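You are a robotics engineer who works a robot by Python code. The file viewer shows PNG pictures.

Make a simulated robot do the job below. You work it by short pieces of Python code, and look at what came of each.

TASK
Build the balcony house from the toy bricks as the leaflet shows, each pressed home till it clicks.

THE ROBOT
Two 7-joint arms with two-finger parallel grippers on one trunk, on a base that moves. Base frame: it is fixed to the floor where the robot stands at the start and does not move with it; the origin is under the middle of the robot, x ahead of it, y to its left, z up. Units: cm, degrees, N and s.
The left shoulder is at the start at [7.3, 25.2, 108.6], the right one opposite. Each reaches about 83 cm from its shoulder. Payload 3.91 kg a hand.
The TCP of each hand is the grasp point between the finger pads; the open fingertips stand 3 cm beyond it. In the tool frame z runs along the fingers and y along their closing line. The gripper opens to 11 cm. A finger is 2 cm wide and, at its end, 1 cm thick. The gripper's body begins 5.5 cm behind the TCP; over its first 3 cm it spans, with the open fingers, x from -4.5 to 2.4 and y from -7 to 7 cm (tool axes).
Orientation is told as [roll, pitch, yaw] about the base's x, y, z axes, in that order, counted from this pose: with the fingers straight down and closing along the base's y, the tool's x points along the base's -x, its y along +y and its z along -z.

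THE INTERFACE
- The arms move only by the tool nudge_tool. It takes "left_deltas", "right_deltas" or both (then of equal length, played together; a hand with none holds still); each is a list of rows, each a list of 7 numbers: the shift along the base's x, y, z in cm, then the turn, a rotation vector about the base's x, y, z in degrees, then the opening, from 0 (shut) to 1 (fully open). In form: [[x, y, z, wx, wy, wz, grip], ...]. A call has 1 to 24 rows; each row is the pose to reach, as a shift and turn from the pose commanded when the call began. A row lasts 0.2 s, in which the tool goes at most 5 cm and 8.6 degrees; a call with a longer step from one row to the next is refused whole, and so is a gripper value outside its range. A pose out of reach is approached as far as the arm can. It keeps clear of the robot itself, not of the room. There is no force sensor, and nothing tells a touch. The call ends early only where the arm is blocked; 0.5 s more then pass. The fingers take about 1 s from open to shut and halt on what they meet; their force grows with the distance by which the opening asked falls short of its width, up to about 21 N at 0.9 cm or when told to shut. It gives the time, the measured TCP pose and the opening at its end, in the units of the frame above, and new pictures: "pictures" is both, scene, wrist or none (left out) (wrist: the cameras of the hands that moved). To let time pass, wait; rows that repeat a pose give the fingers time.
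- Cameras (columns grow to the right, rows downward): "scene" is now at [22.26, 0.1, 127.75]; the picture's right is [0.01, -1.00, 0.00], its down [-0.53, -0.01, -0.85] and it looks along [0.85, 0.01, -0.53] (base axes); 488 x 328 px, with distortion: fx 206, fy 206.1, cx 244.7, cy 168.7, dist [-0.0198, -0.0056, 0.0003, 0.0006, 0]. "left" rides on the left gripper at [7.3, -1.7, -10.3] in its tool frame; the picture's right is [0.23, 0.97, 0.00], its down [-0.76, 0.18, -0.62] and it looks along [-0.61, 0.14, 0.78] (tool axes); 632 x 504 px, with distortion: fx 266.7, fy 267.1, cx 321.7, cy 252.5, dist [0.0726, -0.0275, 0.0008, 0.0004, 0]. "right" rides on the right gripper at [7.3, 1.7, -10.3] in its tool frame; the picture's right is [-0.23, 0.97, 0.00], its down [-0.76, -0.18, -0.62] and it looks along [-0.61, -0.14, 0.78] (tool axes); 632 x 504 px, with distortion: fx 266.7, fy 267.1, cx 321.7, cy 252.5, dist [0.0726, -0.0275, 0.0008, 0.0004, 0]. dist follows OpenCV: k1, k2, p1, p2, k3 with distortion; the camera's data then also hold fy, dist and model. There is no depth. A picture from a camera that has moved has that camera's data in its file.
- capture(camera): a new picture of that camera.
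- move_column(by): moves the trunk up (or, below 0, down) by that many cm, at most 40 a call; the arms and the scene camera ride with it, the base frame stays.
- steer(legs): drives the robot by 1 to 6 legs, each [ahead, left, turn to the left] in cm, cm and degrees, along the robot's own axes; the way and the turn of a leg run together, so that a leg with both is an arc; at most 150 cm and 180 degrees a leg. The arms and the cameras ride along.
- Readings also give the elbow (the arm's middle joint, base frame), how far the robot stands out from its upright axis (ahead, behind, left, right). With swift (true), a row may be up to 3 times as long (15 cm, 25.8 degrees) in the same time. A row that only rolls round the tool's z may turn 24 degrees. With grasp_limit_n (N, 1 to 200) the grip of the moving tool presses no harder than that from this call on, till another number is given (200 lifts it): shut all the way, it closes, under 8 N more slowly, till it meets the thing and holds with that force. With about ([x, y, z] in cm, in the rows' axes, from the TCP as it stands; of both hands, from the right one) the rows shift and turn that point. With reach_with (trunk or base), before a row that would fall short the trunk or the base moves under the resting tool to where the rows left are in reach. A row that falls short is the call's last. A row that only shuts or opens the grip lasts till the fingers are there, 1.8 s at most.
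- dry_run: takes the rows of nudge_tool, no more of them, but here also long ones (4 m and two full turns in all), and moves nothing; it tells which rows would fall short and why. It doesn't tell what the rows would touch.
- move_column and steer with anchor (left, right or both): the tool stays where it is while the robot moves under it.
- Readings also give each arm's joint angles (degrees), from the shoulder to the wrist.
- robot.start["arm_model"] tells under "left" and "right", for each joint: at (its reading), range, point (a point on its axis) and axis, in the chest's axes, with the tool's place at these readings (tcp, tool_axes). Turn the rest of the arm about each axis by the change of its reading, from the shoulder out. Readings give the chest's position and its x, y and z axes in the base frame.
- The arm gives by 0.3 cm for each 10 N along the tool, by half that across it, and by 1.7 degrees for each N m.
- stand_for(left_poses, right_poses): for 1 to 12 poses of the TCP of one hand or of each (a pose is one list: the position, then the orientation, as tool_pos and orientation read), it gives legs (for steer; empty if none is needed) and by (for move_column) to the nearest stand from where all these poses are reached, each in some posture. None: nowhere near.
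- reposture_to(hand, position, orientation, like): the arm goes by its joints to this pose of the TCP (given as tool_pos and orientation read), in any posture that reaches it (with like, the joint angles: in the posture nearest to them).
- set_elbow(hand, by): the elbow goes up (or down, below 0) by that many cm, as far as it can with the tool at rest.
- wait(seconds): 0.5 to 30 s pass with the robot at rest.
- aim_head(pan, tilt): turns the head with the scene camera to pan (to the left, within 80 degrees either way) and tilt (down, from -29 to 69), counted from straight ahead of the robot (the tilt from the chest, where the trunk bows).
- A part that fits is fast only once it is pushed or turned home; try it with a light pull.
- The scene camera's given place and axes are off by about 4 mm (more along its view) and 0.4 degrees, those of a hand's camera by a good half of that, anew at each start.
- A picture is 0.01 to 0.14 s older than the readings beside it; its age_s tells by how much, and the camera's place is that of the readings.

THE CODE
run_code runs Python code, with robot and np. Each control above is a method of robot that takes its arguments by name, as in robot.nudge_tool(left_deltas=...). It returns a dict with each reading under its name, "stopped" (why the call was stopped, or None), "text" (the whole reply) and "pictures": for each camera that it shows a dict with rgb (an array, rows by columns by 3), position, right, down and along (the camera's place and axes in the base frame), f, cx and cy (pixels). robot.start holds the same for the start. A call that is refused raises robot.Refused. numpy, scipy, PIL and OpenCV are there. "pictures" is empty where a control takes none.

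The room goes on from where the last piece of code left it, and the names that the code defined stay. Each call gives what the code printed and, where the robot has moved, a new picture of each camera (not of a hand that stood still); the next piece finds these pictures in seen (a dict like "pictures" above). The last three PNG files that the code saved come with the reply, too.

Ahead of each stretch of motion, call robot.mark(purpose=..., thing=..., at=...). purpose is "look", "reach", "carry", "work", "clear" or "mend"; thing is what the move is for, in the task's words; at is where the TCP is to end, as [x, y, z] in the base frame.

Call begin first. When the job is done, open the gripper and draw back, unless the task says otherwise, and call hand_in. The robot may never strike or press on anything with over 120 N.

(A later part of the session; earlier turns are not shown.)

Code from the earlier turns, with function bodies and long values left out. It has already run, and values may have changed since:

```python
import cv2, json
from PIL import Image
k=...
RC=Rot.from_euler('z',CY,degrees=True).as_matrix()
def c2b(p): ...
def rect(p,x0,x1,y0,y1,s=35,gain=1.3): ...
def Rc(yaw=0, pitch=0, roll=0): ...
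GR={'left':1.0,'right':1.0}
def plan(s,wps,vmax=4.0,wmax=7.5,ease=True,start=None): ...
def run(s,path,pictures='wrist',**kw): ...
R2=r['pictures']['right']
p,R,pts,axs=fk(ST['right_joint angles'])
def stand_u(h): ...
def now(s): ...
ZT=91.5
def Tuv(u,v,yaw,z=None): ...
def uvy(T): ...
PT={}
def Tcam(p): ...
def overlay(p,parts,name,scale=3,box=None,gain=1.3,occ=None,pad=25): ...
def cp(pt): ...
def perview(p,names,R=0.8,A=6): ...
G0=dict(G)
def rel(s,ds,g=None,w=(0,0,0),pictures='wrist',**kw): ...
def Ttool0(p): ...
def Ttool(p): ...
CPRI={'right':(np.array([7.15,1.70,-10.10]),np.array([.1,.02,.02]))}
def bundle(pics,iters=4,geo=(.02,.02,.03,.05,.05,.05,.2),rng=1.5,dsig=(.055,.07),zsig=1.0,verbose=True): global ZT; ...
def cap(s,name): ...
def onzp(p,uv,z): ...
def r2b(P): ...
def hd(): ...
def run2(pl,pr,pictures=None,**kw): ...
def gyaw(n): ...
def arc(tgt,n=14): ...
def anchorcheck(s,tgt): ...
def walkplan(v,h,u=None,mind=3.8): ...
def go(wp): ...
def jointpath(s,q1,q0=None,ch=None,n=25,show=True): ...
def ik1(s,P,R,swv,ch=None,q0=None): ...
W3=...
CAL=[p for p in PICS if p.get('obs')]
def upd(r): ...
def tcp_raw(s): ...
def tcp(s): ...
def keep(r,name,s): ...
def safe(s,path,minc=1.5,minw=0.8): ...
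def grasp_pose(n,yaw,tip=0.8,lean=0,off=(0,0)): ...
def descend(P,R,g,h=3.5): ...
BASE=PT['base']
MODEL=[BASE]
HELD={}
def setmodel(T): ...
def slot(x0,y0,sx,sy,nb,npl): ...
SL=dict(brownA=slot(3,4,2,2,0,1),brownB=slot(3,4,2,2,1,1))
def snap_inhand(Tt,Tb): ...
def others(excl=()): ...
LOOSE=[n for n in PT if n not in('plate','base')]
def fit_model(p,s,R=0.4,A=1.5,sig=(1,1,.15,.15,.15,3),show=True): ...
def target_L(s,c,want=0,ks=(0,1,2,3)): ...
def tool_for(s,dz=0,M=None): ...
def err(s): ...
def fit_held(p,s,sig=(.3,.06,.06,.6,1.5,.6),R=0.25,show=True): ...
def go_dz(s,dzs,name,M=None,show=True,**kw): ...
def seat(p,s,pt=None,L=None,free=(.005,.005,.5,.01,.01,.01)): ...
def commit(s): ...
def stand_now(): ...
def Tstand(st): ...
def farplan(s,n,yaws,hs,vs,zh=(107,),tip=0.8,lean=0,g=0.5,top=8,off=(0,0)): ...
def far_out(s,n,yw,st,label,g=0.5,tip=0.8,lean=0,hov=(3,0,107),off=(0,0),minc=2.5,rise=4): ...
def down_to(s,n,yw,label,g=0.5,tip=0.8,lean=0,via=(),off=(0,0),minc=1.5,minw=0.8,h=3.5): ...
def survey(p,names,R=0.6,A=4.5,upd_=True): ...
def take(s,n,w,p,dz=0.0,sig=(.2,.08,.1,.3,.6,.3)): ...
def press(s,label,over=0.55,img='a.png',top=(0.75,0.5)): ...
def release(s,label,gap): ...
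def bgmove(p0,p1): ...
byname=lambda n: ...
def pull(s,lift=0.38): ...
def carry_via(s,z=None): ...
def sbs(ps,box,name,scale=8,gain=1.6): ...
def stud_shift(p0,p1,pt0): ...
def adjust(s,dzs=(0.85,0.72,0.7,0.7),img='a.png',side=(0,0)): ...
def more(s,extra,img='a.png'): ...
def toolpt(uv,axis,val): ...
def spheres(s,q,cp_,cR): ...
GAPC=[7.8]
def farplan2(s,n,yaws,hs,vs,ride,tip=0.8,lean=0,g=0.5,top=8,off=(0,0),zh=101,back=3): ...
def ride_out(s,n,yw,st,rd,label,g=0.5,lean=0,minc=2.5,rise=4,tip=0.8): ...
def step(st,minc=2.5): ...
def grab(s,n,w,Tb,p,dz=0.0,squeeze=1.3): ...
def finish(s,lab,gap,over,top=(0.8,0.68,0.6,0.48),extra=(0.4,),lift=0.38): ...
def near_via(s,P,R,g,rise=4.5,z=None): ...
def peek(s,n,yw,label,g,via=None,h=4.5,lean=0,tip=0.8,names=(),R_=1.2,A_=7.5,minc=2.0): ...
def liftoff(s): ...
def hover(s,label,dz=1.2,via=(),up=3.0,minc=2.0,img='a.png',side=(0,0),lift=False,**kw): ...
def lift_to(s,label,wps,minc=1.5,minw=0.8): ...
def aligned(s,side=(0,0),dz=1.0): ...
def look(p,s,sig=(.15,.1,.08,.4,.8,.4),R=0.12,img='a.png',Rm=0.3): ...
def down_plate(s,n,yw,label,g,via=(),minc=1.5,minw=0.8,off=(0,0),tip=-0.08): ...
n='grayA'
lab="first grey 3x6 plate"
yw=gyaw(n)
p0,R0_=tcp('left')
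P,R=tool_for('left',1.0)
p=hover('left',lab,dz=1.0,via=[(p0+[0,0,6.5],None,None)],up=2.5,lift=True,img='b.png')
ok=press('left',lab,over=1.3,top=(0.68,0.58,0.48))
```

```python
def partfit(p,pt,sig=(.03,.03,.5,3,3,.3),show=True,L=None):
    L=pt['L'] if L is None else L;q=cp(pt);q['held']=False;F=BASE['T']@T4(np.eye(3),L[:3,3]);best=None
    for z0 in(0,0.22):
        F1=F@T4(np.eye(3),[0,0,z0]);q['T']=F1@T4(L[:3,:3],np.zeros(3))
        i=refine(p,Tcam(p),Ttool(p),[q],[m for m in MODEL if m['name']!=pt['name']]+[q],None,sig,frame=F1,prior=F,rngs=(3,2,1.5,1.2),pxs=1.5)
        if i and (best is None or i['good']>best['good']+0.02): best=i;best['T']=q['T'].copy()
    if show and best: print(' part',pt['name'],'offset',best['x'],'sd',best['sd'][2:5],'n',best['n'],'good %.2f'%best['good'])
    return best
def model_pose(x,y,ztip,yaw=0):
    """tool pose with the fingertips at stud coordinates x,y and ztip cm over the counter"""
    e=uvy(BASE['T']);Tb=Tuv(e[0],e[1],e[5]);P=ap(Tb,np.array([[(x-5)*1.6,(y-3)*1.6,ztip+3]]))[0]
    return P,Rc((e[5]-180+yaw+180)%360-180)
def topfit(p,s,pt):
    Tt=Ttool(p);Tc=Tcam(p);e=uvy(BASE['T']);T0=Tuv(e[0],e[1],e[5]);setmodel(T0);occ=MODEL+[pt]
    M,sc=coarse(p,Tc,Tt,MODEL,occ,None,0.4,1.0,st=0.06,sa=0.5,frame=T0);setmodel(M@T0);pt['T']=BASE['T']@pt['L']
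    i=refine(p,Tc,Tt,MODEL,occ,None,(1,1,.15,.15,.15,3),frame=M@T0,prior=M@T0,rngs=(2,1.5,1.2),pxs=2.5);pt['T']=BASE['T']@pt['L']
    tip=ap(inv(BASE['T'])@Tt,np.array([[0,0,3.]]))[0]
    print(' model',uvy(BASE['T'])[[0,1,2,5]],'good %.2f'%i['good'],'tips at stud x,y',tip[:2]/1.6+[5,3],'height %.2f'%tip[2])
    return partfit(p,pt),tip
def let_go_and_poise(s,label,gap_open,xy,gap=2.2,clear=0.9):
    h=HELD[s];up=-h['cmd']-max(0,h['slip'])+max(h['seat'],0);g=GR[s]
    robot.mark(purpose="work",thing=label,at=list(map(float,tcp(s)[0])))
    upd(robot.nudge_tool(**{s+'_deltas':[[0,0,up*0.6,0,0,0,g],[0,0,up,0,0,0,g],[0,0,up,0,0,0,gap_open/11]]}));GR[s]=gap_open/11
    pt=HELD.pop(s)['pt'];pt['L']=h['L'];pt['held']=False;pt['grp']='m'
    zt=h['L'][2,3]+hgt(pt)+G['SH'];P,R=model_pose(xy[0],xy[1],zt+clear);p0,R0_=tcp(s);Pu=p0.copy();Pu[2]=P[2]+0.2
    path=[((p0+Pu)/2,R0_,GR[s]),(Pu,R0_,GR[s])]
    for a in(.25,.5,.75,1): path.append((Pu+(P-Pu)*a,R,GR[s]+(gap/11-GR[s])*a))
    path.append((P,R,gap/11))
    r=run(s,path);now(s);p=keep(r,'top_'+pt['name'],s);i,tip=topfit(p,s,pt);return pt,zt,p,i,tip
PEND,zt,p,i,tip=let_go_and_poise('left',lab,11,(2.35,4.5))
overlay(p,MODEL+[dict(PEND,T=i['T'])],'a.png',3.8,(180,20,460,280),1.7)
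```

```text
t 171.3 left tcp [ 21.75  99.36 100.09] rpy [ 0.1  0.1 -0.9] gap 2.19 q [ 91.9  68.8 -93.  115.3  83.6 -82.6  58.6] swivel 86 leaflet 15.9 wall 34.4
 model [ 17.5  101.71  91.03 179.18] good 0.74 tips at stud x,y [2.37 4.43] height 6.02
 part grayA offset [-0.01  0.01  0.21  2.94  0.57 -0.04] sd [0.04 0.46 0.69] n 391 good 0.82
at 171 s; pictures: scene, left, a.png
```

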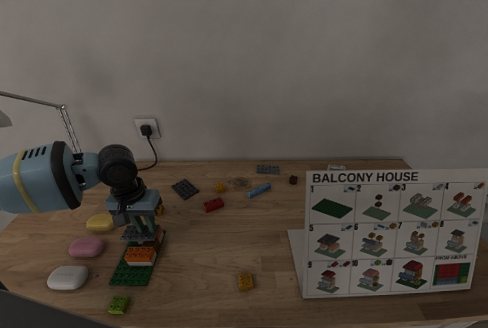

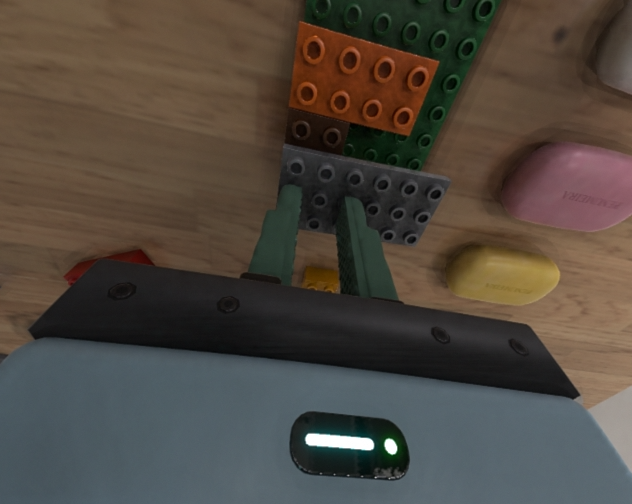

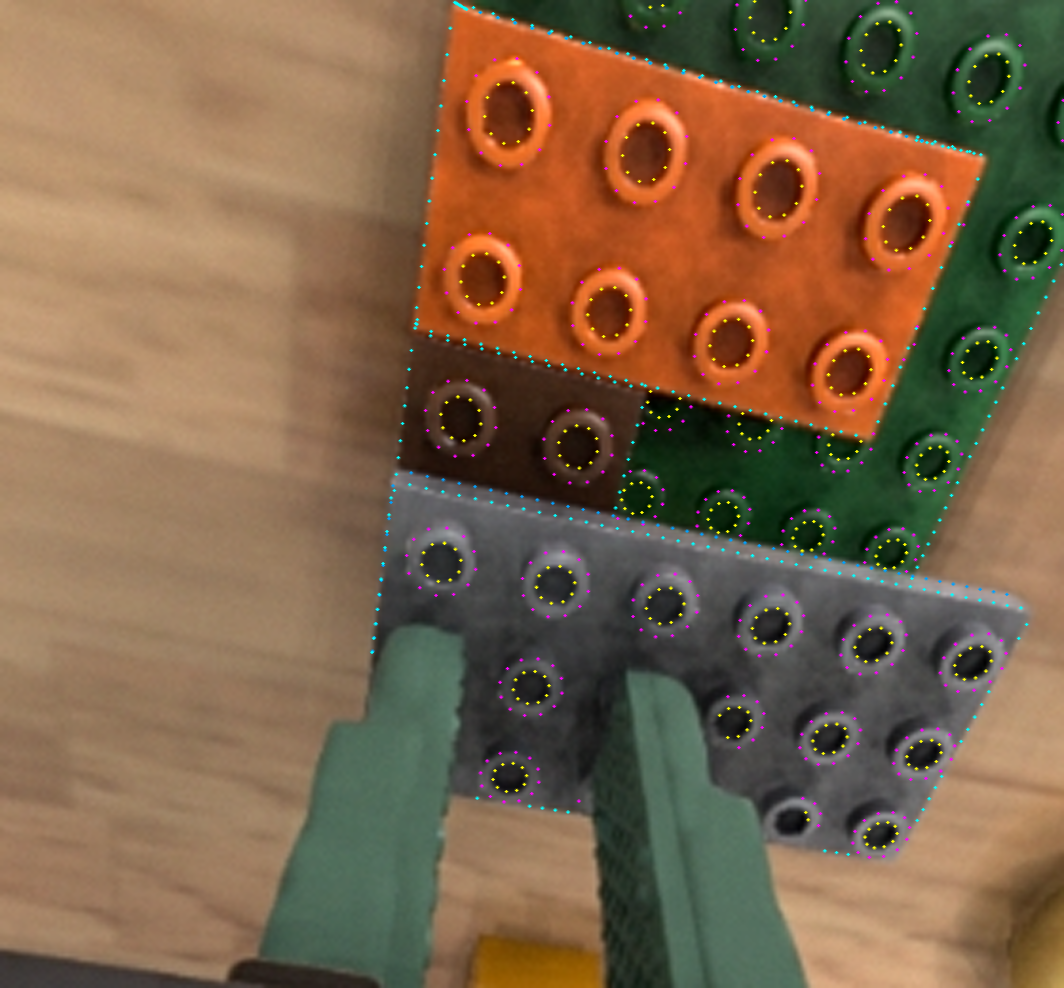

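```python
def top_press(s,label,pt,zt,xy,over,img='a.png'):
    zs=[zt+0.5]+list(np.arange(zt+0.2,zt-over+0.1,-0.3))+[zt-over]*2
    path=[(*model_pose(xy[0],xy[1],z+(BASE['T'][2,3]-ZT)),GR[s]) for z in zs]
    robot.mark(purpose="work",thing=label,at=list(map(float,model_pose(xy[0],xy[1],zt)[0])))
    r=run(s,path);now(s);p=keep(r,'tprs_'+pt['name'],s);i,tip=topfit(p,s,pt);print(' force ~%.0f N'%((tip[2]-zt+over)/0.03))
    if img: overlay(p,MODEL+[dict(pt,T=i['T'])],img,3.8,(180,20,460,280),1.7)
    return i,tip
i,tip=top_press('left',lab,PEND,zt,(2.35,4.45),1.7);print(zt)
```

```text
t 173.4 left tcp [21.79 99.36 99.54] rpy [ 0.3 -0.2 -1.1] gap 2.12 q [ 90.8  68.2 -92.8 114.5  82.7 -81.9  58.4] swivel 86 leaflet 16.1 wall 34.4
 model [ 17.57 101.81  91.02 179.12] good 0.74 tips at stud x,y [2.32 4.5 ] height 5.49
 part grayA offset [-0.01  0.01  0.12 -0.13 -0.08 -0.03] sd [0.04 0.45 0.64] n 393 good 0.82
 force ~63 N
5.296836302493583
at 173 s; pictures: scene, left, a.png
```

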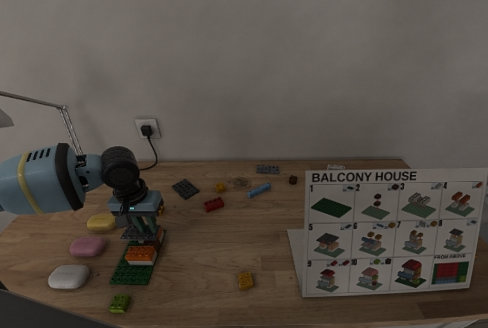

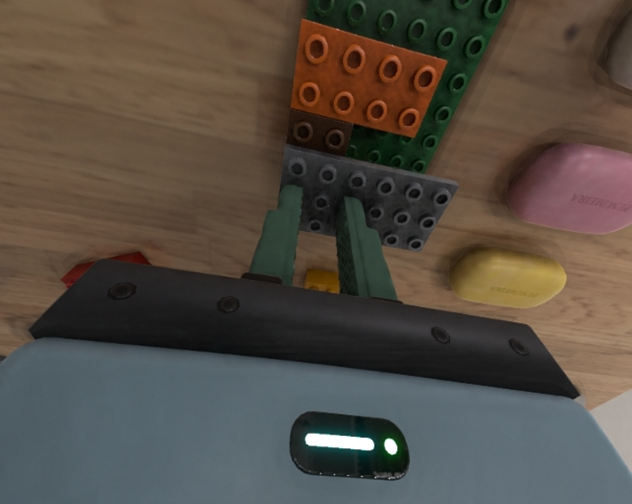

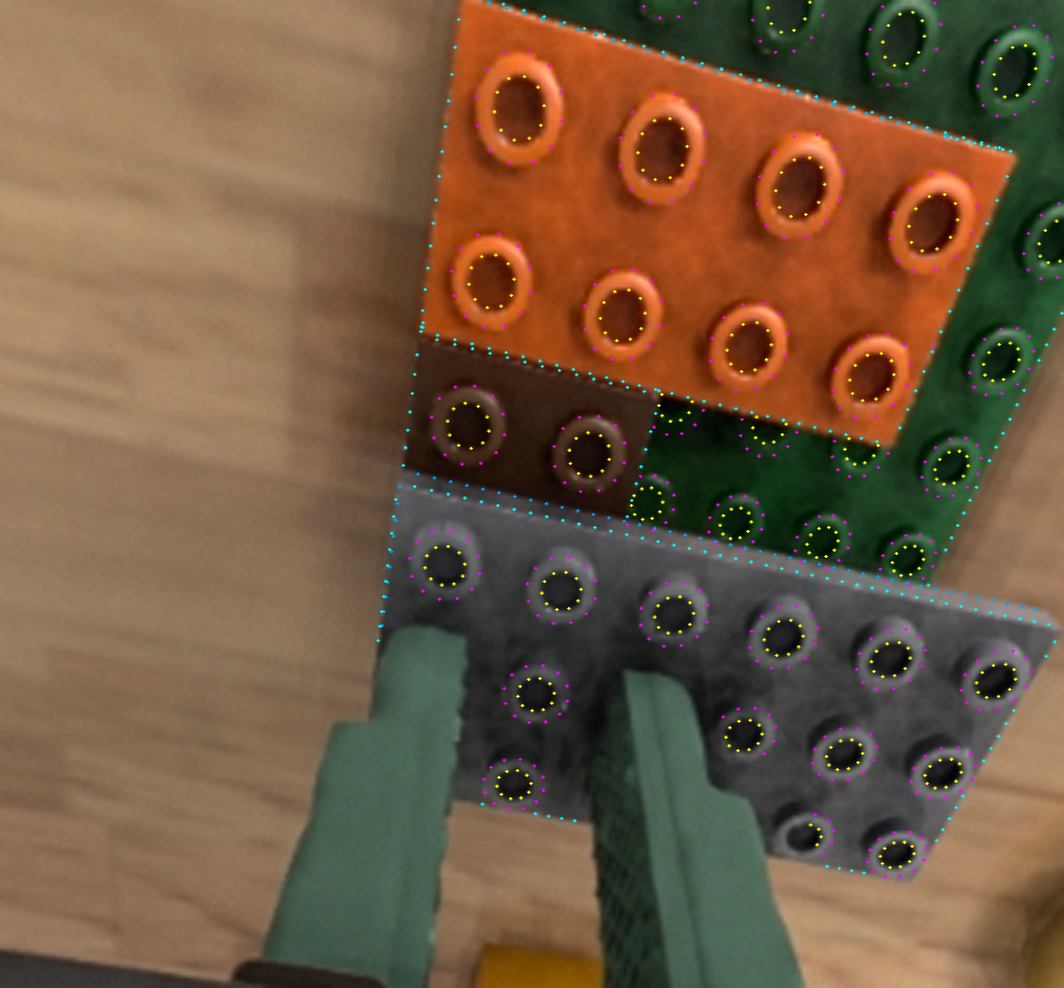

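```python
def thick(p,pt):
    """fit the pose on studs and top edges only, then read the bottom edge's offset"""
    Tc=Tcam(p);Tt=Ttool(p);pt=cp(pt);M,sc=coarse(p,Tc,Tt,[pt],[pt],None,0.5,3,st=0.06);pt['T']=M@pt['T']
    refine(p,Tc,Tt,[pt],[pt],None,[1,1,.3,.2,.2,10],pxs=1.5)
    X,D,K=visible(p,Tc,Tt,pt,[pt]);Tco=inv(Tc)@pt['T'];out=[]
    X=X[K==3];D=D[K==3];k=np.abs(D[:,2])<0.5;X,D=X[k],D[k]
    for ax in(0,1):
        m=np.abs(D[:,ax])>0.9
        if m.sum()<8: continue
        zs=np.arange(-0.5,1.0,0.02);prof=[]
        for z in zs:
            uv=pcam(p,ap(Tco,X[m]+[0,0,z]));prof.append([map_coordinates(p['rgb'][...,c].astype(float),[uv[:,1],uv[:,0]],order=3).mean() for c in range(3)])
        sc=np.linalg.norm(pcam(p,ap(Tco,X[m]+[0,0,1]))-pcam(p,ap(Tco,X[m])),axis=1).mean()
        out.append((zs,np.array(prof),sc))
    return out
import matplotlib;matplotlib.use('Agg');import matplotlib.pyplot as plt
fig,axs=plt.subplots(3,3,figsize=(15,11));k=0
for nm,pt in(('pre_grayA',PT['grayA']),('W4',PT['grayA']),('W6',PT['grayA']),('prs_whiteB',PT['grayA']),('hov_whiteA',PT['grayA']),('V10',PT['grayA'])):
    for zs,prof,sc in thick(byname(nm),pt):
        if k<9 and sc>5:
            a=axs.ravel()[k];k+=1;a.plot(zs,prof);a.set_title('%s %.1f px/cm'%(nm,sc));a.grid();a.set_xticks(np.arange(-.5,1,.1));a.tick_params(labelsize=7)
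plt.tight_layout();plt.savefig('a.png',dpi=90);plt.close()
Image.fromarray(rect(R2,2,10.5,9.5,17,s=150)).save('b.png')
```

```text
Traceback (most recent call last):
  File "code84", line 17, in <module>
    import matplotlib;matplotlib.use('Agg');import matplotlib.pyplot as plt
    ^^^^^^^^^^^^^^^^^
ModuleNotFoundError: No module named 'matplotlib'
at 173 s; pictures: none, as the robot has not moved
```

```python
tiles=[]
for nm,pt in(('pre_grayA',PT['grayA']),('W4',PT['grayA']),('W6',PT['grayA']),('prs_whiteB',PT['grayA']),('hov_whiteA',PT['grayA']),('V10',PT['grayA']),('W9',PT['grayA'])):
    for zs,prof,sc in thick(byname(nm),pt):
        if sc>5:
            g=np.linalg.norm(np.gradient(prof,axis=0),axis=1);pk=[(round(float(zs[j]),2),round(float(g[j]/g.max()),2)) for j in range(1,len(zs)-1) if g[j]>g[j-1] and g[j]>=g[j+1] and g[j]>0.2*g.max()]
            print(nm,'%.1f px/cm'%sc,pk)
            t=cv2.resize(np.clip(prof[None]*2,0,255).astype(np.uint8),(750,50),interpolation=cv2.INTER_LINEAR);tiles.append(t)
a=np.vstack(tiles)
for z in(0,0.5): cv2.line(a,(int((z+.5)*500+5),0),(int((z+.5)*500+5),len(a)),(255,0,0),1)
Image.fromarray(a).save('a.png')
Image.fromarray(rect(R2,2,10.5,9.5,17,s=150)).save('b.png')
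```

```text
pre_grayA 8.4 px/cm [(-0.06, 0.41), (0.52, 1.0), (0.72, 0.38)]
W4 13.2 px/cm [(-0.46, 0.35), (-0.08, 0.62), (0.52, 1.0), (0.94, 0.26)]
W4 16.0 px/cm [(-0.38, 0.2), (-0.06, 0.67), (0.52, 1.0), (0.68, 0.65), (0.96, 0.6)]
W6 8.3 px/cm [(-0.06, 0.26), (0.52, 1.0), (0.74, 0.26)]
W6 13.7 px/cm [(-0.26, 0.28), (0.0, 0.4), (0.14, 0.28), (0.24, 0.3), (0.38, 0.5), (0.52, 0.32), (0.66, 0.98), (0.88, 1.0), (0.96, 0.27)]
prs_whiteB 12.0 px/cm [(-0.46, 0.42), (-0.1, 0.44), (0.52, 1.0), (0.66, 0.24), (0.76, 0.24)]
prs_whiteB 16.1 px/cm [(-0.2, 0.22), (-0.1, 0.29), (0.24, 0.26), (0.4, 0.51), (0.52, 0.98), (0.64, 0.37), (0.84, 1.0)]
hov_whiteA 11.2 px/cm [(-0.06, 0.26), (0.52, 1.0), (0.66, 0.33)]
V10 14.4 px/cm [(-0.3, 0.21), (-0.08, 0.62), (0.52, 1.0), (0.66, 0.2), (0.88, 0.23)]
V10 17.3 px/cm [(-0.46, 0.48), (-0.26, 0.78), (-0.1, 1.0), (0.04, 0.52), (0.12, 0.4), (0.2, 0.22), (0.28, 0.73), (0.38, 0.38), (0.44, 0.69), (0.52, 0.5), (0.62, 0.51), (0.72, 0.52), (0.82, 0.49), (0.9, 0.63)]
W9 10.3 px/cm [(-0.06, 0.23), (0.52, 1.0), (0.7, 0.34)]
W9 16.1 px/cm [(-0.48, 0.21), (-0.14, 0.27), (-0.04, 0.29), (0.06, 0.22), (0.2, 0.48), (0.34, 0.95), (0.44, 0.47), (0.56, 0.93), (0.68, 0.46), (0.78, 1.0), (0.9, 0.41)]
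at 173 s; pictures: a.png, b.png
```

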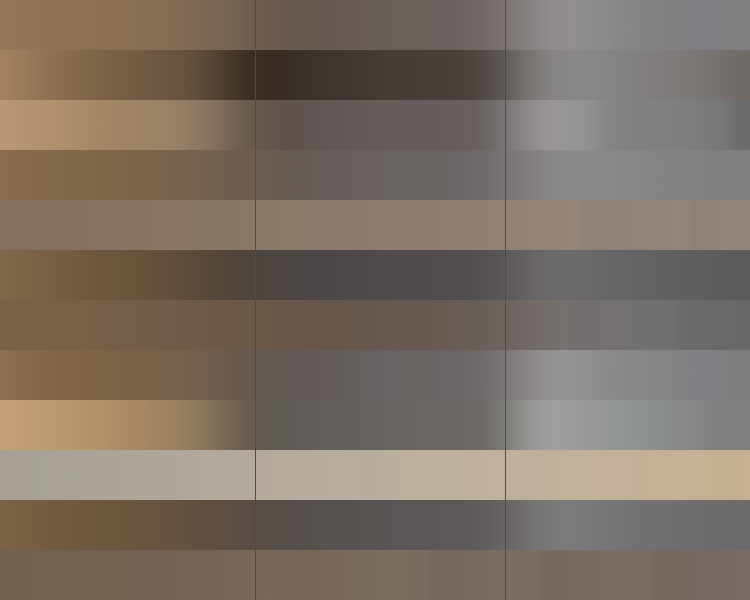

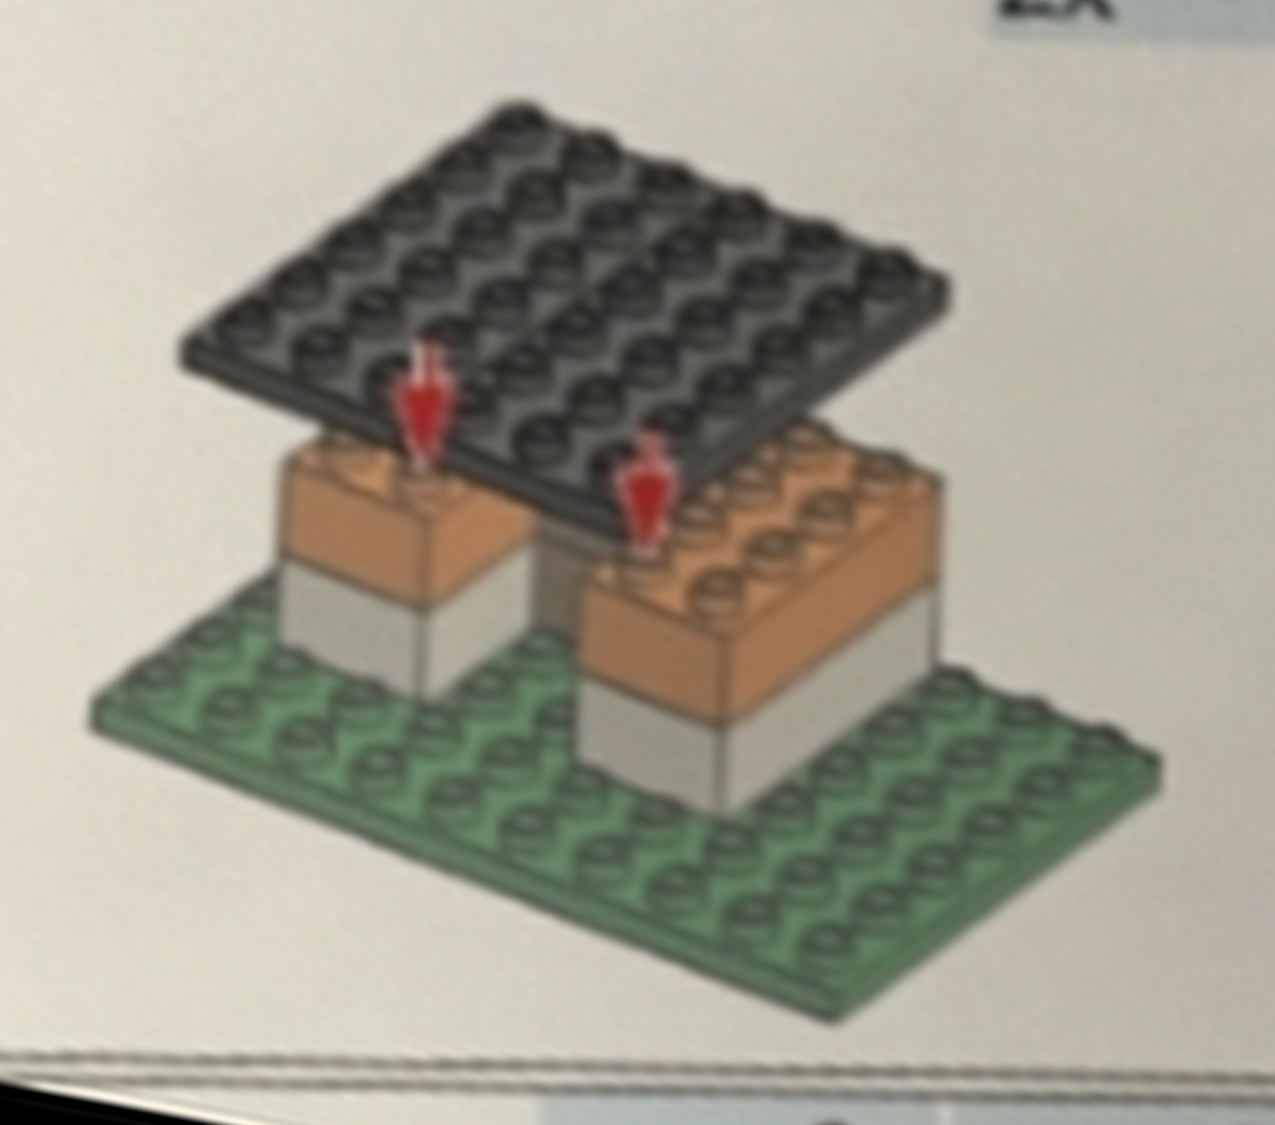

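```python
G['HP']=G0['HP']=0.64
CPRI['right']=(np.array([7.17,1.70,-10.24]),np.array([.1,.02,.03]))
CPRI['left']=(np.array([7.19,-1.55,-10.35]),np.array([.2,.03,.04]))
CALOBJ={k:dict(PT[k],T=PT[k]['T'].copy()) for k in PT}
OBJ=CALOBJ
for p in CAL:
    for k in p['obs']:
        if OBJ[k]['kind']=='plate': p['obs'][k]=p['obs'][k]@dT([0,0,-0.14,0,0,0])
OBJ['base']['T']=Tcam(W3)@W3['obs']['base'];OBJ['base']['T'][:3,:3]=Tuv(0,0,uvy(OBJ['base']['T'])[5])[:3,:3];OBJ['base'].pop('grp')
for k in OBJ: OBJ[k].pop('held',None)
# add the close pictures taken at the grasps
for nm,ks in(('W10',['brownB','orangeB']),('pre_brownB',['brownB']),('hv_whiteB',['whiteB']),('pre_whiteB',['whiteB']),('pre_orangeB',['orangeB']),('pre_whiteA',['whiteA']),('pre_grayA',['grayA']),('hv_orangeA',['orangeA']),('pre_orangeA',['orangeA']),('W6',['grayA']),('hov_brownB',['grayA'])):
    p=byname(nm);p['obs']={}
    for k,(pt,i) in perview(p,ks,R=0.4,A=1.5).items():
        if i['good']>0.55: p['obs'][k]=inv(Tcam(p))@pt['T']
    if p['obs']: CAL.append(p)
bundle(CAL,6,geo=(.005,.005,.03,.05,.05,.05,.2))
for k in LOOSE:
    if any(k in p['obs'] for p in CAL) and k!='grayB': PT[k]['T']=OBJ[k]['T'].copy()
    PT[k]['T'][2,3]=ZT
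for k,(x0,y0,sx,sy,nb,npl) in dict(brownA=(3,4,2,2,0,1),brownB=(3,4,2,2,1,1),whiteL=(1,2,2,4,0,1),whiteR=(5,2,2,4,0,1),orangeL=(1,2,2,4,1,1),orangeR=(5,2,2,4,1,1),
 grayL=(1,0,3,6,2,1),grayR=(4,0,3,6,2,1),blue=(1,0,6,1,2,2),yelL0=(1,4,2,2,2,2),yelR0=(5,4,2,2,2,2),yelL1=(1,4,2,2,3,2),yelR1=(5,4,2,2,3,2),window=(2,2,4,1,2,2),dark=(1,2,6,4,4,2),
 slopeL=(1,2,2,4,4,3),red=(3,2,2,4,4,3),slopeR=(5,2,2,4,4,3),round=(8,0,2,2,0,1),lime=(8,0,2,2,1,1)).items(): SL[k]=slot(x0,y0,sx,sy,nb,npl)
for m,k in zip(MODEL[1:]+[PEND],('brownA','brownB','whiteL','whiteR','orangeL','orangeR','grayL')):
    print(m['name'],k,m['L'][:3,3],SL[k]);m['L']=T4(m['L'][:3,:3],SL[k])
p=byname('tprs_grayA');i,tip=topfit(p,'left',PEND);print('stud tops',SL['grayL'][2]+G['HP']+G['SH'])
for m in MODEL[1:]: partfit(p,m,sig=(.005,.005,.5,.01,.01,.01))
```

```text
rms 0.31 ZT 90.979+-0.036 {'H': 1.919, 'HP': 0.64, 'SH': 0.436, 'RI': 0.278, 'RO': 0.467, 'GAP': 0.026, 'LIP': 0.687}
  right [ 0.02  0.05  0.12  0.06  0.35 -0.19] sd [0.02 0.05 0.04 0.08 0.06 0.06] cam in tool [  7.18   1.7  -10.24]
  left [ 0.12  0.17  0.05  0.07 -0.02  0.45] sd [0.03 0.04 0.04 0.1  0.07 0.07] cam in tool [  7.17  -1.54 -10.36]
  d rms [0.03 0.03 0.02 0.01 0.02 0.01]
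brownA brownA [-1.6  3.2  0.5] [-1.6   3.2   0.64]
brownB brownB [-1.6   3.2   2.42] [-1.6   3.2   2.56]
whiteA whiteL [-4.8  1.6  0.5] [-4.8   1.6   0.64]
whiteB whiteR [1.6 1.6 0.5] [1.6  1.6  0.64]
orangeA orangeL [-4.8   1.6   2.42] [-4.8   1.6   2.56]
orangeB orangeR [1.6  1.6  2.42] [1.6  1.6  2.56]
grayA grayL [-4.    0.    4.34] [-4.    0.    4.48]
 model [ 17.57 101.83  90.99 179.2 ] good 0.77 tips at stud x,y [2.32 4.52] height 5.52
 part grayA offset [-0.02  0.   -0.04 -0.17 -0.25 -0.1 ] sd [0.04 0.43 0.59] n 373 good 0.86
stud tops 5.55535748405951
 part brownB offset [ 0.    0.   -0.08 -0.    0.   -0.  ] sd [0.07 0.01 0.01] n 145 good 0.52
 part whiteA offset [ 0.    0.   -0.05  0.    0.    0.  ] sd [0.13 0.01 0.01] n 31 good 0.39
 part whiteB offset [ 0.   -0.    0.25  0.    0.    0.  ] sd [0.46 0.01 0.01] n 36 good 0.89
 part orangeA offset [-0.    0.    0.16 -0.    0.    0.  ] sd [0.07 0.01 0.01] n 128 good 0.25
 part orangeB offset [-0.    0.    0.03 -0.   -0.   -0.  ] sd [0.03 0.01 0.01] n 302 good 0.87
at 173 s; pictures: none, as the robot has not moved
```

```python
def unpress(s,label,pt,over):
    robot.mark(purpose="clear",thing=label,at=list(map(float,tcp(s)[0]+[0,0,1])))
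    r=rel(s,[(0,0,over*0.5),(0,0,over+0.7)]);MODEL.append(pt);e=uvy(BASE['T']);setmodel(Tuv(e[0],e[1],e[5]));p=keep(r,'after_'+pt['name'],s)
    MODEL.pop();i,tip=topfit(p,s,pt);MODEL.append(pt);e=uvy(BASE['T']);setmodel(Tuv(e[0],e[1],e[5]));return i
i=unpress('left',lab,PEND,1.95);now('left')
n='grayB';lab="second grey 3x6 plate";yw=gyaw(n)
o=farplan2('left',n,[yw],(-48,-54,-60,-66),(52,58,64,70,76),[(34,72,107),(38,68,107)],g=1.0,tip=0,top=10)
```

```text
model [ 17.68 101.79  90.94 179.06] good 0.80 tips at stud x,y [2.37 4.5 ] height 6.30
 part grayA offset [-0.02  0.   -0.02  0.   -0.05 -0.1 ] sd [0.04 0.46 0.61] n 386 good 0.90
t 174.9 left tcp [ 21.84  99.33 100.24] rpy [ 0.03  0.   -1.2 ] gap 2.2 q [ 91.3  68.7 -91.9 115.4  83.6 -83.1  58.6] swivel 87 leaflet 15.8 wall 34.4
min h v yaw ride | pre walk grasp wall margin | q
[[   9.4  -48.    58.    -5.9   34.    72.     9.8    9.4    9.4    1.9   24.2   84.6   56.   -90.7   41.2   94.2  -75.9   26.9]
 [   9.4  -54.    58.    -5.9   34.    72.    10.6    9.4    9.4    1.8   21.4   84.4   67.8  -93.8   50.3   96.9  -73.4   29.9]
 [   9.4  -54.    64.    -5.9   34.    72.    10.5    9.4    9.4    1.7   23.9   84.4   59.   -91.2   43.3   94.8  -75.4   31.8]
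 [   9.4  -60.    58.    -5.9   34.    72.    13.3    9.4    9.4    1.8   17.6   85.7   78.7  -98.9   57.5   99.9  -70.4   31.5]
 [   9.4  -60.    64.    -5.9   34.    72.    11.6    9.4    9.4    1.7   20.    84.4   70.9  -94.9   52.6   97.6  -72.6   34.9]
 [   9.4  -60.    70.    -5.9   34.    72.    10.9    9.4    9.4    1.6   23.5   84.1   61.5  -91.6   43.8   95.7  -75.    35.8]
 [   9.4  -66.    64.    -5.9   34.    72.    14.4    9.4    9.4    1.6   16.    86.5   81.9 -100.7   60.   100.3  -69.5   36.5]
 [   9.4  -66.    70.    -5.9   34.    72.    12.2    9.4    9.4    1.6   19.2   84.5   73.6  -95.8   53.6   98.6  -72.    39.1]
 [   9.4  -66.    76.    -5.9   34.    72.    10.9    9.4    9.4    1.6   23.2   83.7   63.3  -91.9   42.8   96.8  -74.7   38.8]
 [   8.9  -66.    58.    -5.9   34.    72.    15.7    9.4    8.9    1.7   13.7   89.9   89.1 -106.2   63.4  101.6  -67.8   32.1]]
at 175 s; pictures: scene, left
```

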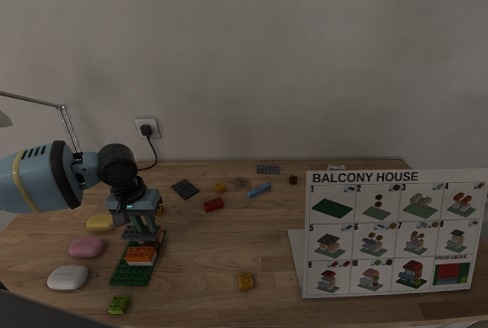

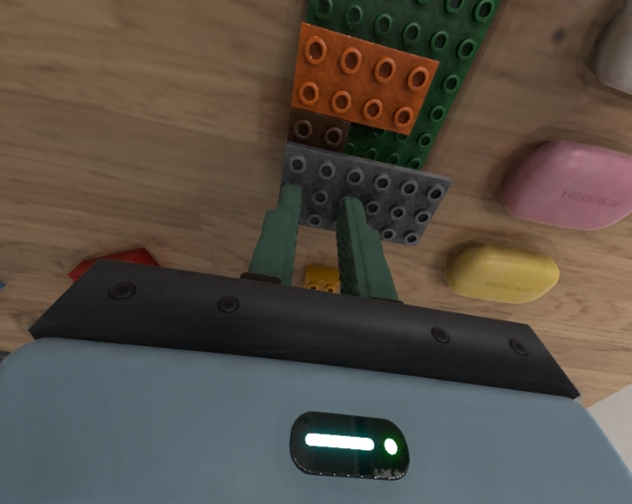

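```python
if ride_out('left',n,yw,(stand_u(-54)-0.5,62,-54),(37,71,106),lab,g=1.0,rise=2.5,tip=0):
    P,R=grasp_pose(n,yw,0);Ph=P-RC@[2.0,0,0];Ph[2]=99.5
    path=plan('left',[(Ph+[0,0,0.5],R,1.0)])+[(Ph+[0,0,0.1],R,1.0),(Ph,R,1.0)]
    if safe('left',path):
        r=run('left',path);now('left');p=keep(r,'hv_'+n,'left');survey(p,[n,'round'])
        p=down_plate('left',n,gyaw(n),lab,1.0)
        if p and p['good']>0.5:
            pg=take('left',n,9.57,p);HELD['left']['L']=target_L('left',SL['grayR'],ks=(0,2))
            p0,R0_=tcp('left')
            p=lift_to('left',lab,[(p0+RC@[-1,0,3.5],None,None),(c2b([46,67,102]),None,None),(c2b([35,72,106]),Rc(-25),None)])
```

```text
rows 9 leaflet 7.4 (row 8) wall 34.2 margin [ 74.  47.  56.  26.  74.  26. 103.] end q [ 96. 100. -88. 112.  90. -89.  60.] swivel 89
t 177.6 left tcp [ 16.61 121.4  105.83] rpy [-0.1  0.2 36. ] gap 11.02 q [ 95.5 100.3 -87.6 111.8  90.4 -88.5  60. ] swivel 89 leaflet 7.3 wall 38.7
  walk left leaflet 7.3 wall 19.0 legs 4.8 tcp end [ 37.05  70.96 106.21]
  walk right leaflet 20.2 wall 60.7 legs 4.8 tcp end [-39.79  11.76 126.48]
t 180.3 stand [-24.5   61.36] -54.6
rows 8 leaflet 10.7 (row 0) wall 3.5 margin [ 75.  50.  56.  37.  72.  27. 114.] end q [ 91.  71. -91.  62.  92. -81.  40.] swivel 84
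t 182.2 left tcp [52.77 62.66 99.43] rpy [-0.1  0.2 -6. ] gap 11.02 q [ 88.6  70.6 -87.3  61.5  90.6 -82.   39.2] swivel 85 leaflet 14.1 wall 3.5
  seen grayB [ 0.08  0.18 -0.04] good 0.92
rows 7 leaflet 11.6 (row 6) wall 1.6 margin [ 82.  79.  59.  46.  71.  34. 136.] end q [ 83.  64. -88.  48.  93. -76.  32.] swivel 81
t 183.7 left tcp [55.01 62.73 93.97] rpy [ 0.1  0.  -5.9] gap 10.96 q [ 84.6  64.  -90.6  48.   94.6 -75.2  31.9] swivel 80 leaflet 11.5 wall 1.7
 pre grayB [54.94 62.59 90.92 -5.87] was [54.92 62.66 -5.9 ] good 0.90 in tool [ 0.01 -0.01  3.05]
 gap 9.47
 held grayB shift [ 0.    0.01  0.   -0.04 -0.13  0.06] sd [0.02 0.01 0.03 0.24 0.41 0.16] good 0.91 rms 0.28 in tool [0.01 0.01 3.05]
rows 10 leaflet 11.6 (row 0) wall 1.7 margin [ 75.  42.  56.  27.  69.  27. 122.] end q [ 95. 105. -87. 117.  91. -88.  42.] swivel 88
t 187.4 left tcp [ 35.13  71.86 105.96] rpy [  0.1  -0.2 -24.7] gap 9.47 q [ 95.9 104.  -88.8 116.6  89.9 -88.5  42.3] swivel 89 leaflet 12.4 wall 20.7
 held grayB shift [ 0.02 -0.   -0.02  0.02  0.17  0.  ] sd [0.02 0.01 0.03 0.24 0.49 0.16] good 0.86 rms 0.39 in tool [-0.01  0.01  3.06]
at 187 s; pictures: scene, right, left
```

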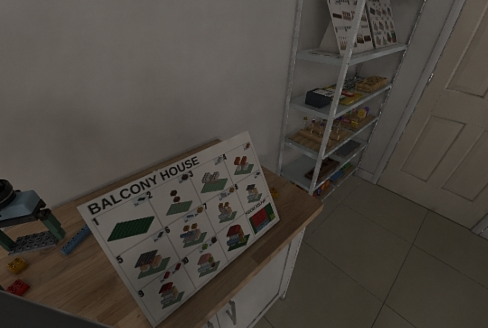

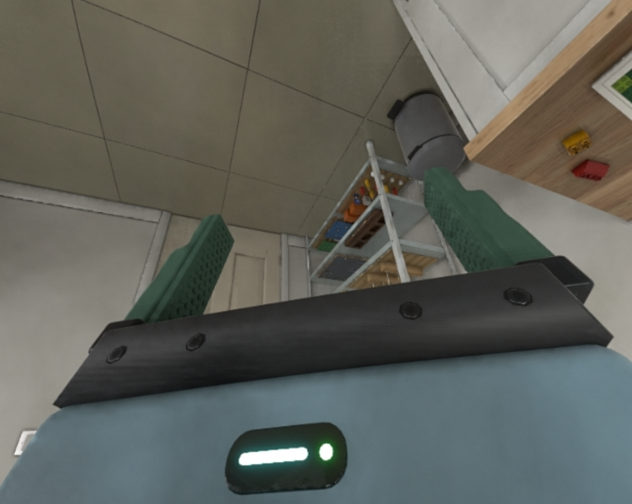

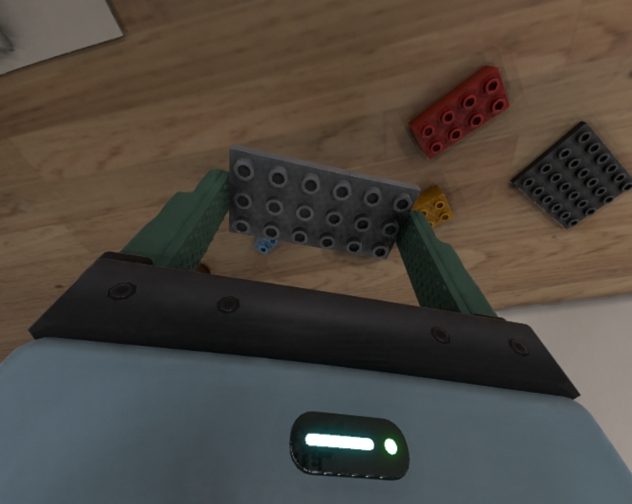

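```python
robot.mark(purpose="carry",thing=lab,at=list(map(float,tool_for('left')[0])))
survey(p,['dark','red'])
if step((-23.0,74,-15)):
    p=hover('left',lab,dz=0.95,up=2.5,side=(0.3,0),img='b.png')
```

```text
seen dark [-0.   -0.1  -0.11] good 0.91
  seen red [ 0.09 -0.11 -0.03] good 0.87
  walk left leaflet 8.7 wall 20.6 legs 4.6 tcp end [ 16.59 119.58 105.81]
  walk right leaflet 20.7 wall 61.5 legs 4.6 tcp end [ -3.04  25.24 125.8 ]
t 189.8 stand [-23.18  74.93] -14.4
rows 11 leaflet 10.0 (row 0) wall 39.5 margin [ 74.  45.  52.  14.  75.  27. 109.] end q [ 90.  80. -95. 128.  80. -81.  63.] swivel 85
t 192.1 left tcp [ 16.52 101.91  99.58] rpy [-0.3  0.1 -0.9] gap 9.47 q [ 85.9  80.  -90.1 128.4  80.5 -81.4  62.7] swivel 86 leaflet 16.8 wall 39.5
 held grayB shift [ 0.01  0.   -0.01 -0.01 -0.13  0.01] sd [0.02 0.01 0.03 0.24 0.39 0.15] good 0.93 rms 0.36 in tool [-0.02  0.01  3.07]
 model [ 17.57 101.77  90.94   0.01   0.   179.15] n 869 good 0.82 rms 0.42
 err [ 0.26 -0.09  1.04  0.26 -0.04 -0.03]
at 192 s; pictures: scene, right, left, b.png
```

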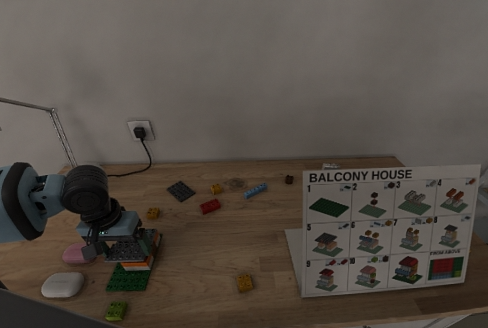

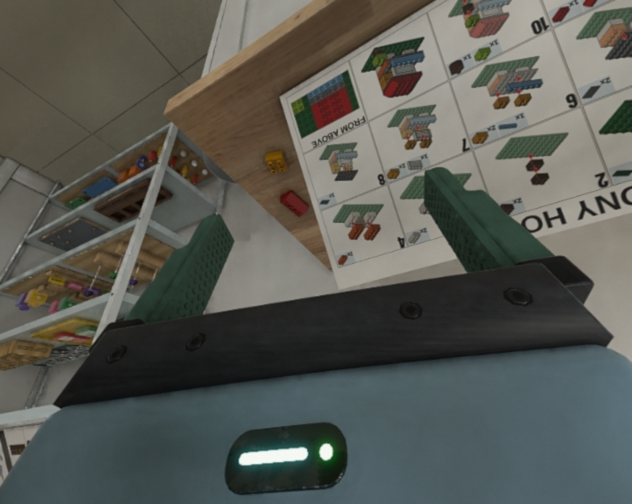

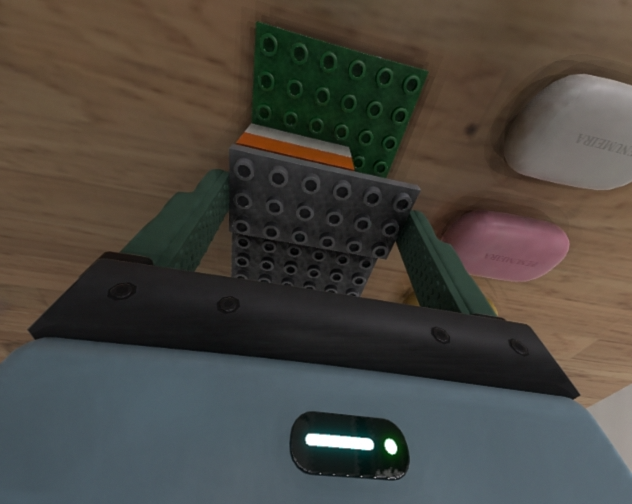

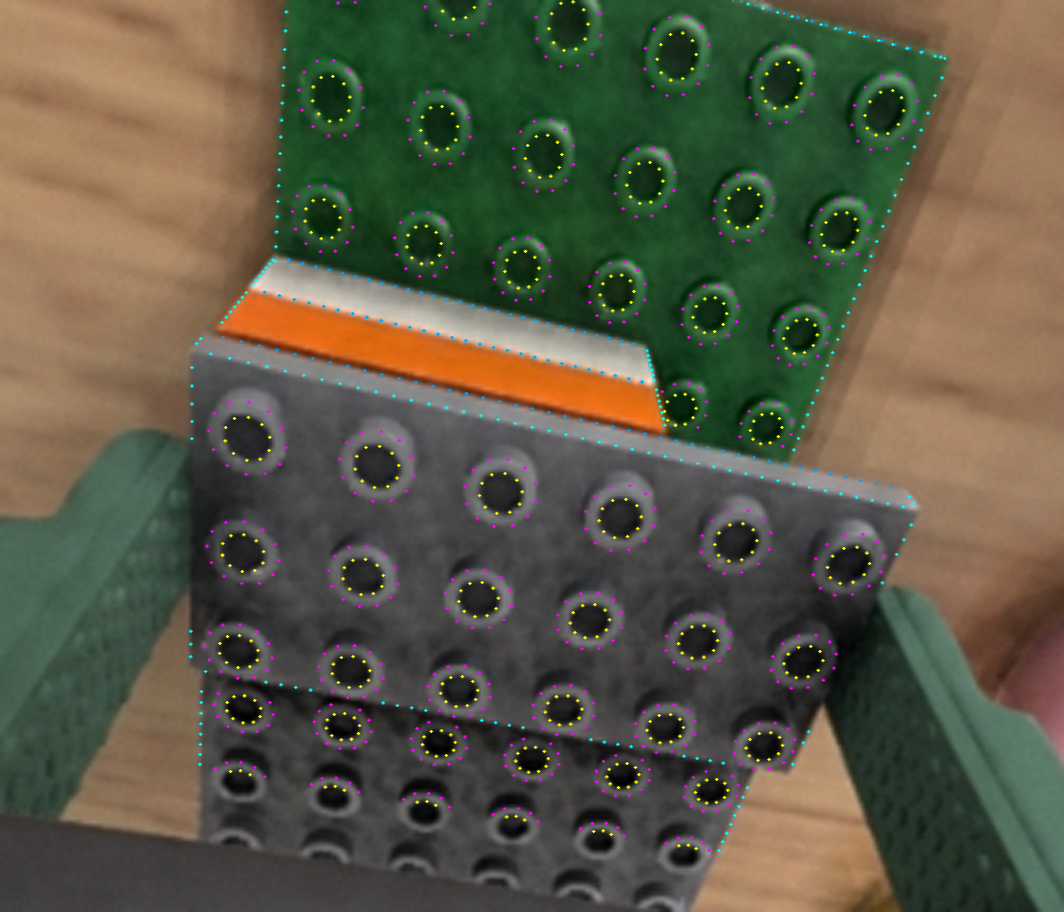

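```python
def press(s,label,over=0.55,img='a.png',top=(0.75,0.5),side=(0,0),sides=(),sig=(.15,.1,.2,.4,2.0,.4)):
    h=HELD[s];h['M']=h['Mn'];sv=BASE['T'][:3,:3]@np.array([side[0],side[1],0])
    robot.mark(purpose="work",thing=label,at=list(map(float,tool_for(s)[0])))
    dzs=list(top)+list(np.arange(0.25,-over+0.1,-0.27))+[-over,-over];f=list(sides)+[0]*40
    path=[(tool_for(s,dz)[0]+sv*f[k],tool_for(s,dz)[1],GR[s]) for k,dz in enumerate(dzs)]
    r=run(s,path);p=keep(r,'prs_'+h['name'],s);now(s)
    e=look(p,s,sig=sig,Rm=0.4,img=img);i=seat(p,s);print(' seat z %.3f good %.2f'%(i['x'][2],i['good']))
    h['cmd']=-over;h['slip']=h['M'][2,3]-h['Mn'][2,3];h['p']=p;h['e']=e;h['seat']=i['x'][2]
    return abs(i['x'][2])<0.09 and i['good']>0.45 and np.abs(e[:2]).max()<0.15
ok=press('left',lab,over=0.35,top=(0.7,0.53,0.52,0.5,0.45),side=(0.2,0),sides=(1,0.7,0.1),sig=(.15,.1,.2,1.5,2,.4),img='b.png');h=HELD['left']
if np.abs(h['e'][:2]).max()<0.1 and h['seat']<0.37:
    PEND,zt,p,i,tip=let_go_and_poise('left',lab,11,(5.65,4.45))
    overlay(p,MODEL+[dict(PEND,T=i['T'])],'a.png',3.8,(180,40,460,300),1.7)
```

```text
t 194.1 left tcp [ 16.74 101.76  98.76] rpy [-0.13 -0.13 -0.96] gap 9.48 q [ 88.8  79.2 -94.7 127.3  79.8 -79.6  62.7] swivel 84 leaflet 16.8 wall 39.3
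 held grayB shift [-0.    0.    0.01 -0.06  0.02 -0.  ] sd [0.02 0.01 0.03 0.39 0.48 0.2 ] good 0.93 rms 0.35 in tool [-0.02  0.01  3.06]
 model [ 17.56 101.75  90.93   0.     0.01 179.12] n 828 good 0.84 rms 0.43
 err [-0.01  0.    0.29  0.22  0.17 -0.01]
 seat z 0.301 good 0.93
t 196.6 left tcp [ 16.43  99.48 100.35] rpy [ 0.1  0.1 -1.1] gap 2.19 q [ 89.9  76.2 -92.3 129.3  81.5 -83.1  67.3] swivel 86 leaflet 16.1 wall 39.5
 model [ 17.55 101.77  90.92 179.11] good 0.84 tips at stud x,y [5.7  4.46] height 6.49
 part grayB offset [-0.02  0.    0.26  0.3  -0.36  0.01] sd [0.04 0.48 0.69] n 362 good 0.89
at 197 s; pictures: scene, left, b.png, a.png
```

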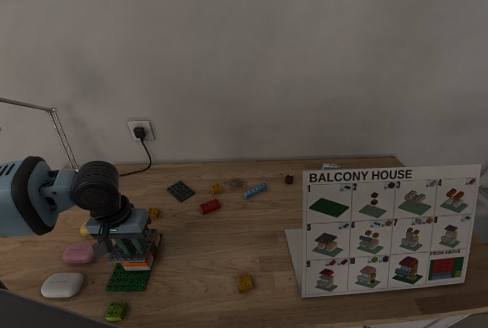

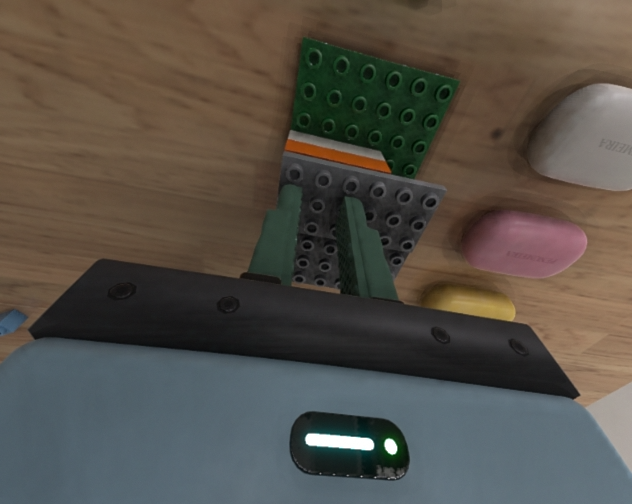

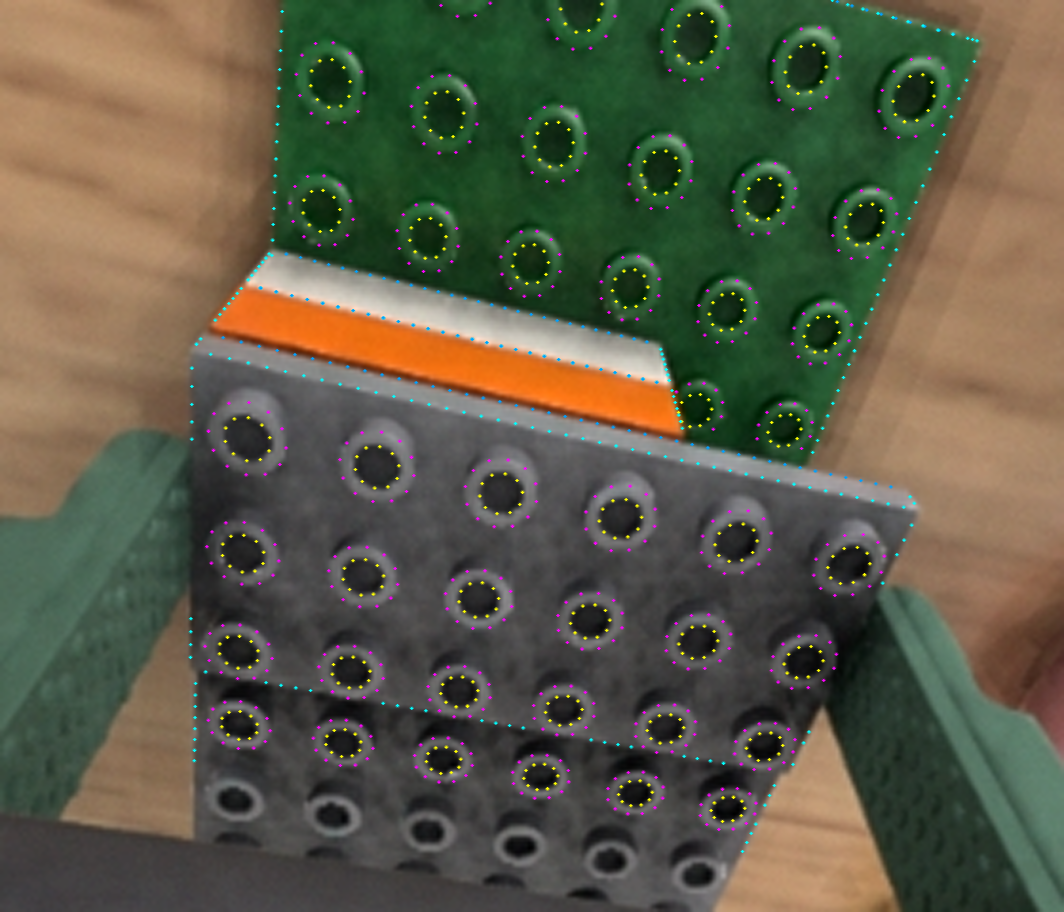

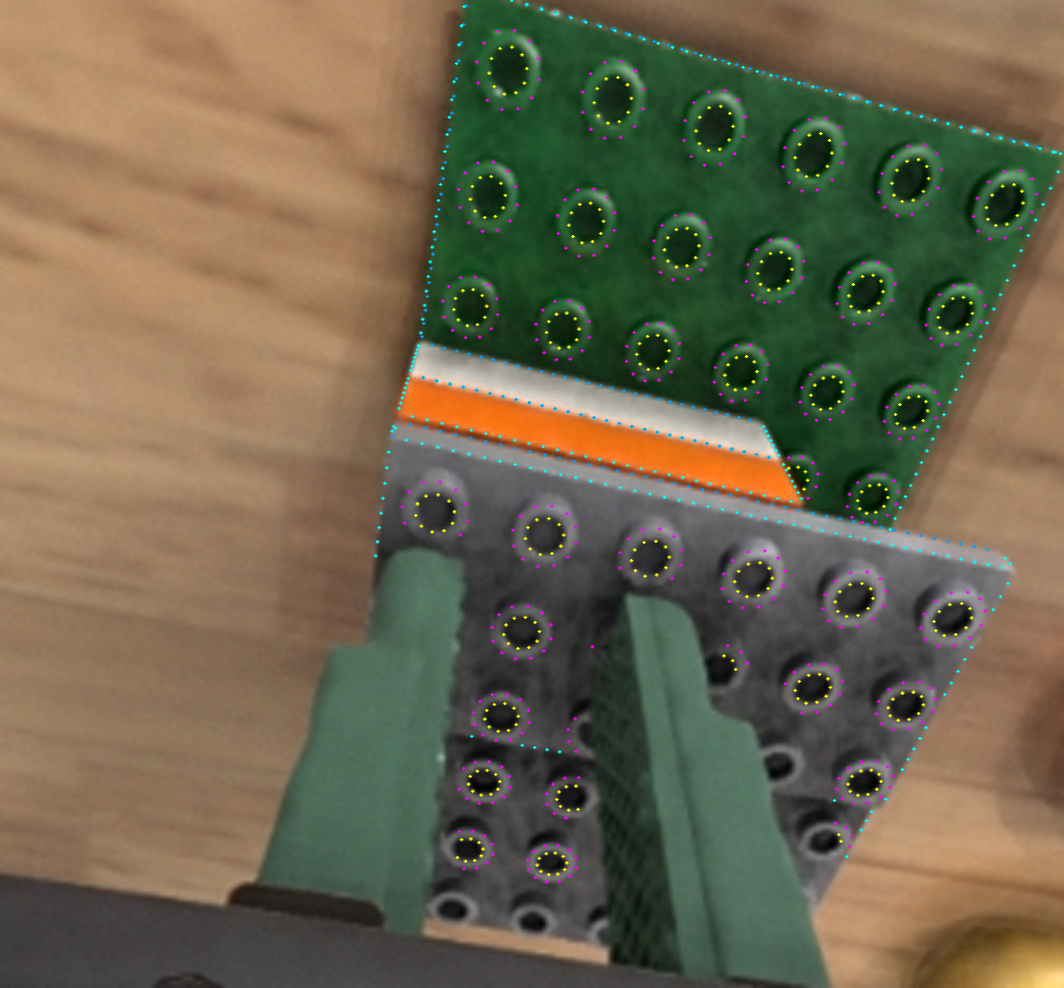

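```python
i,tip=top_press('left',lab,PEND,zt,(5.65,4.45),1.75)
print(i['x'],tip)
```

```text
t 198.6 left tcp [16.42 99.45 99.53] rpy [ 0.1 -0.7 -0.8] gap 2.14 q [ 88.2  75.8 -92.6 128.7  79.5 -81.6  67.4] swivel 86 leaflet 16.4 wall 39.7
 model [ 17.55 101.77  90.95 179.24] good 0.89 tips at stud x,y [5.66 4.47] height 5.53
 part grayB offset [-0.02  0.   -0.04 -0.19 -0.66 -0.  ] sd [0.04 0.45 0.66] n 347 good 0.89
 force ~57 N
[-0.02  0.   -0.04 -0.19 -0.66 -0.  ] [1.06 2.35 5.53]
at 199 s; pictures: scene, left, a.png
```

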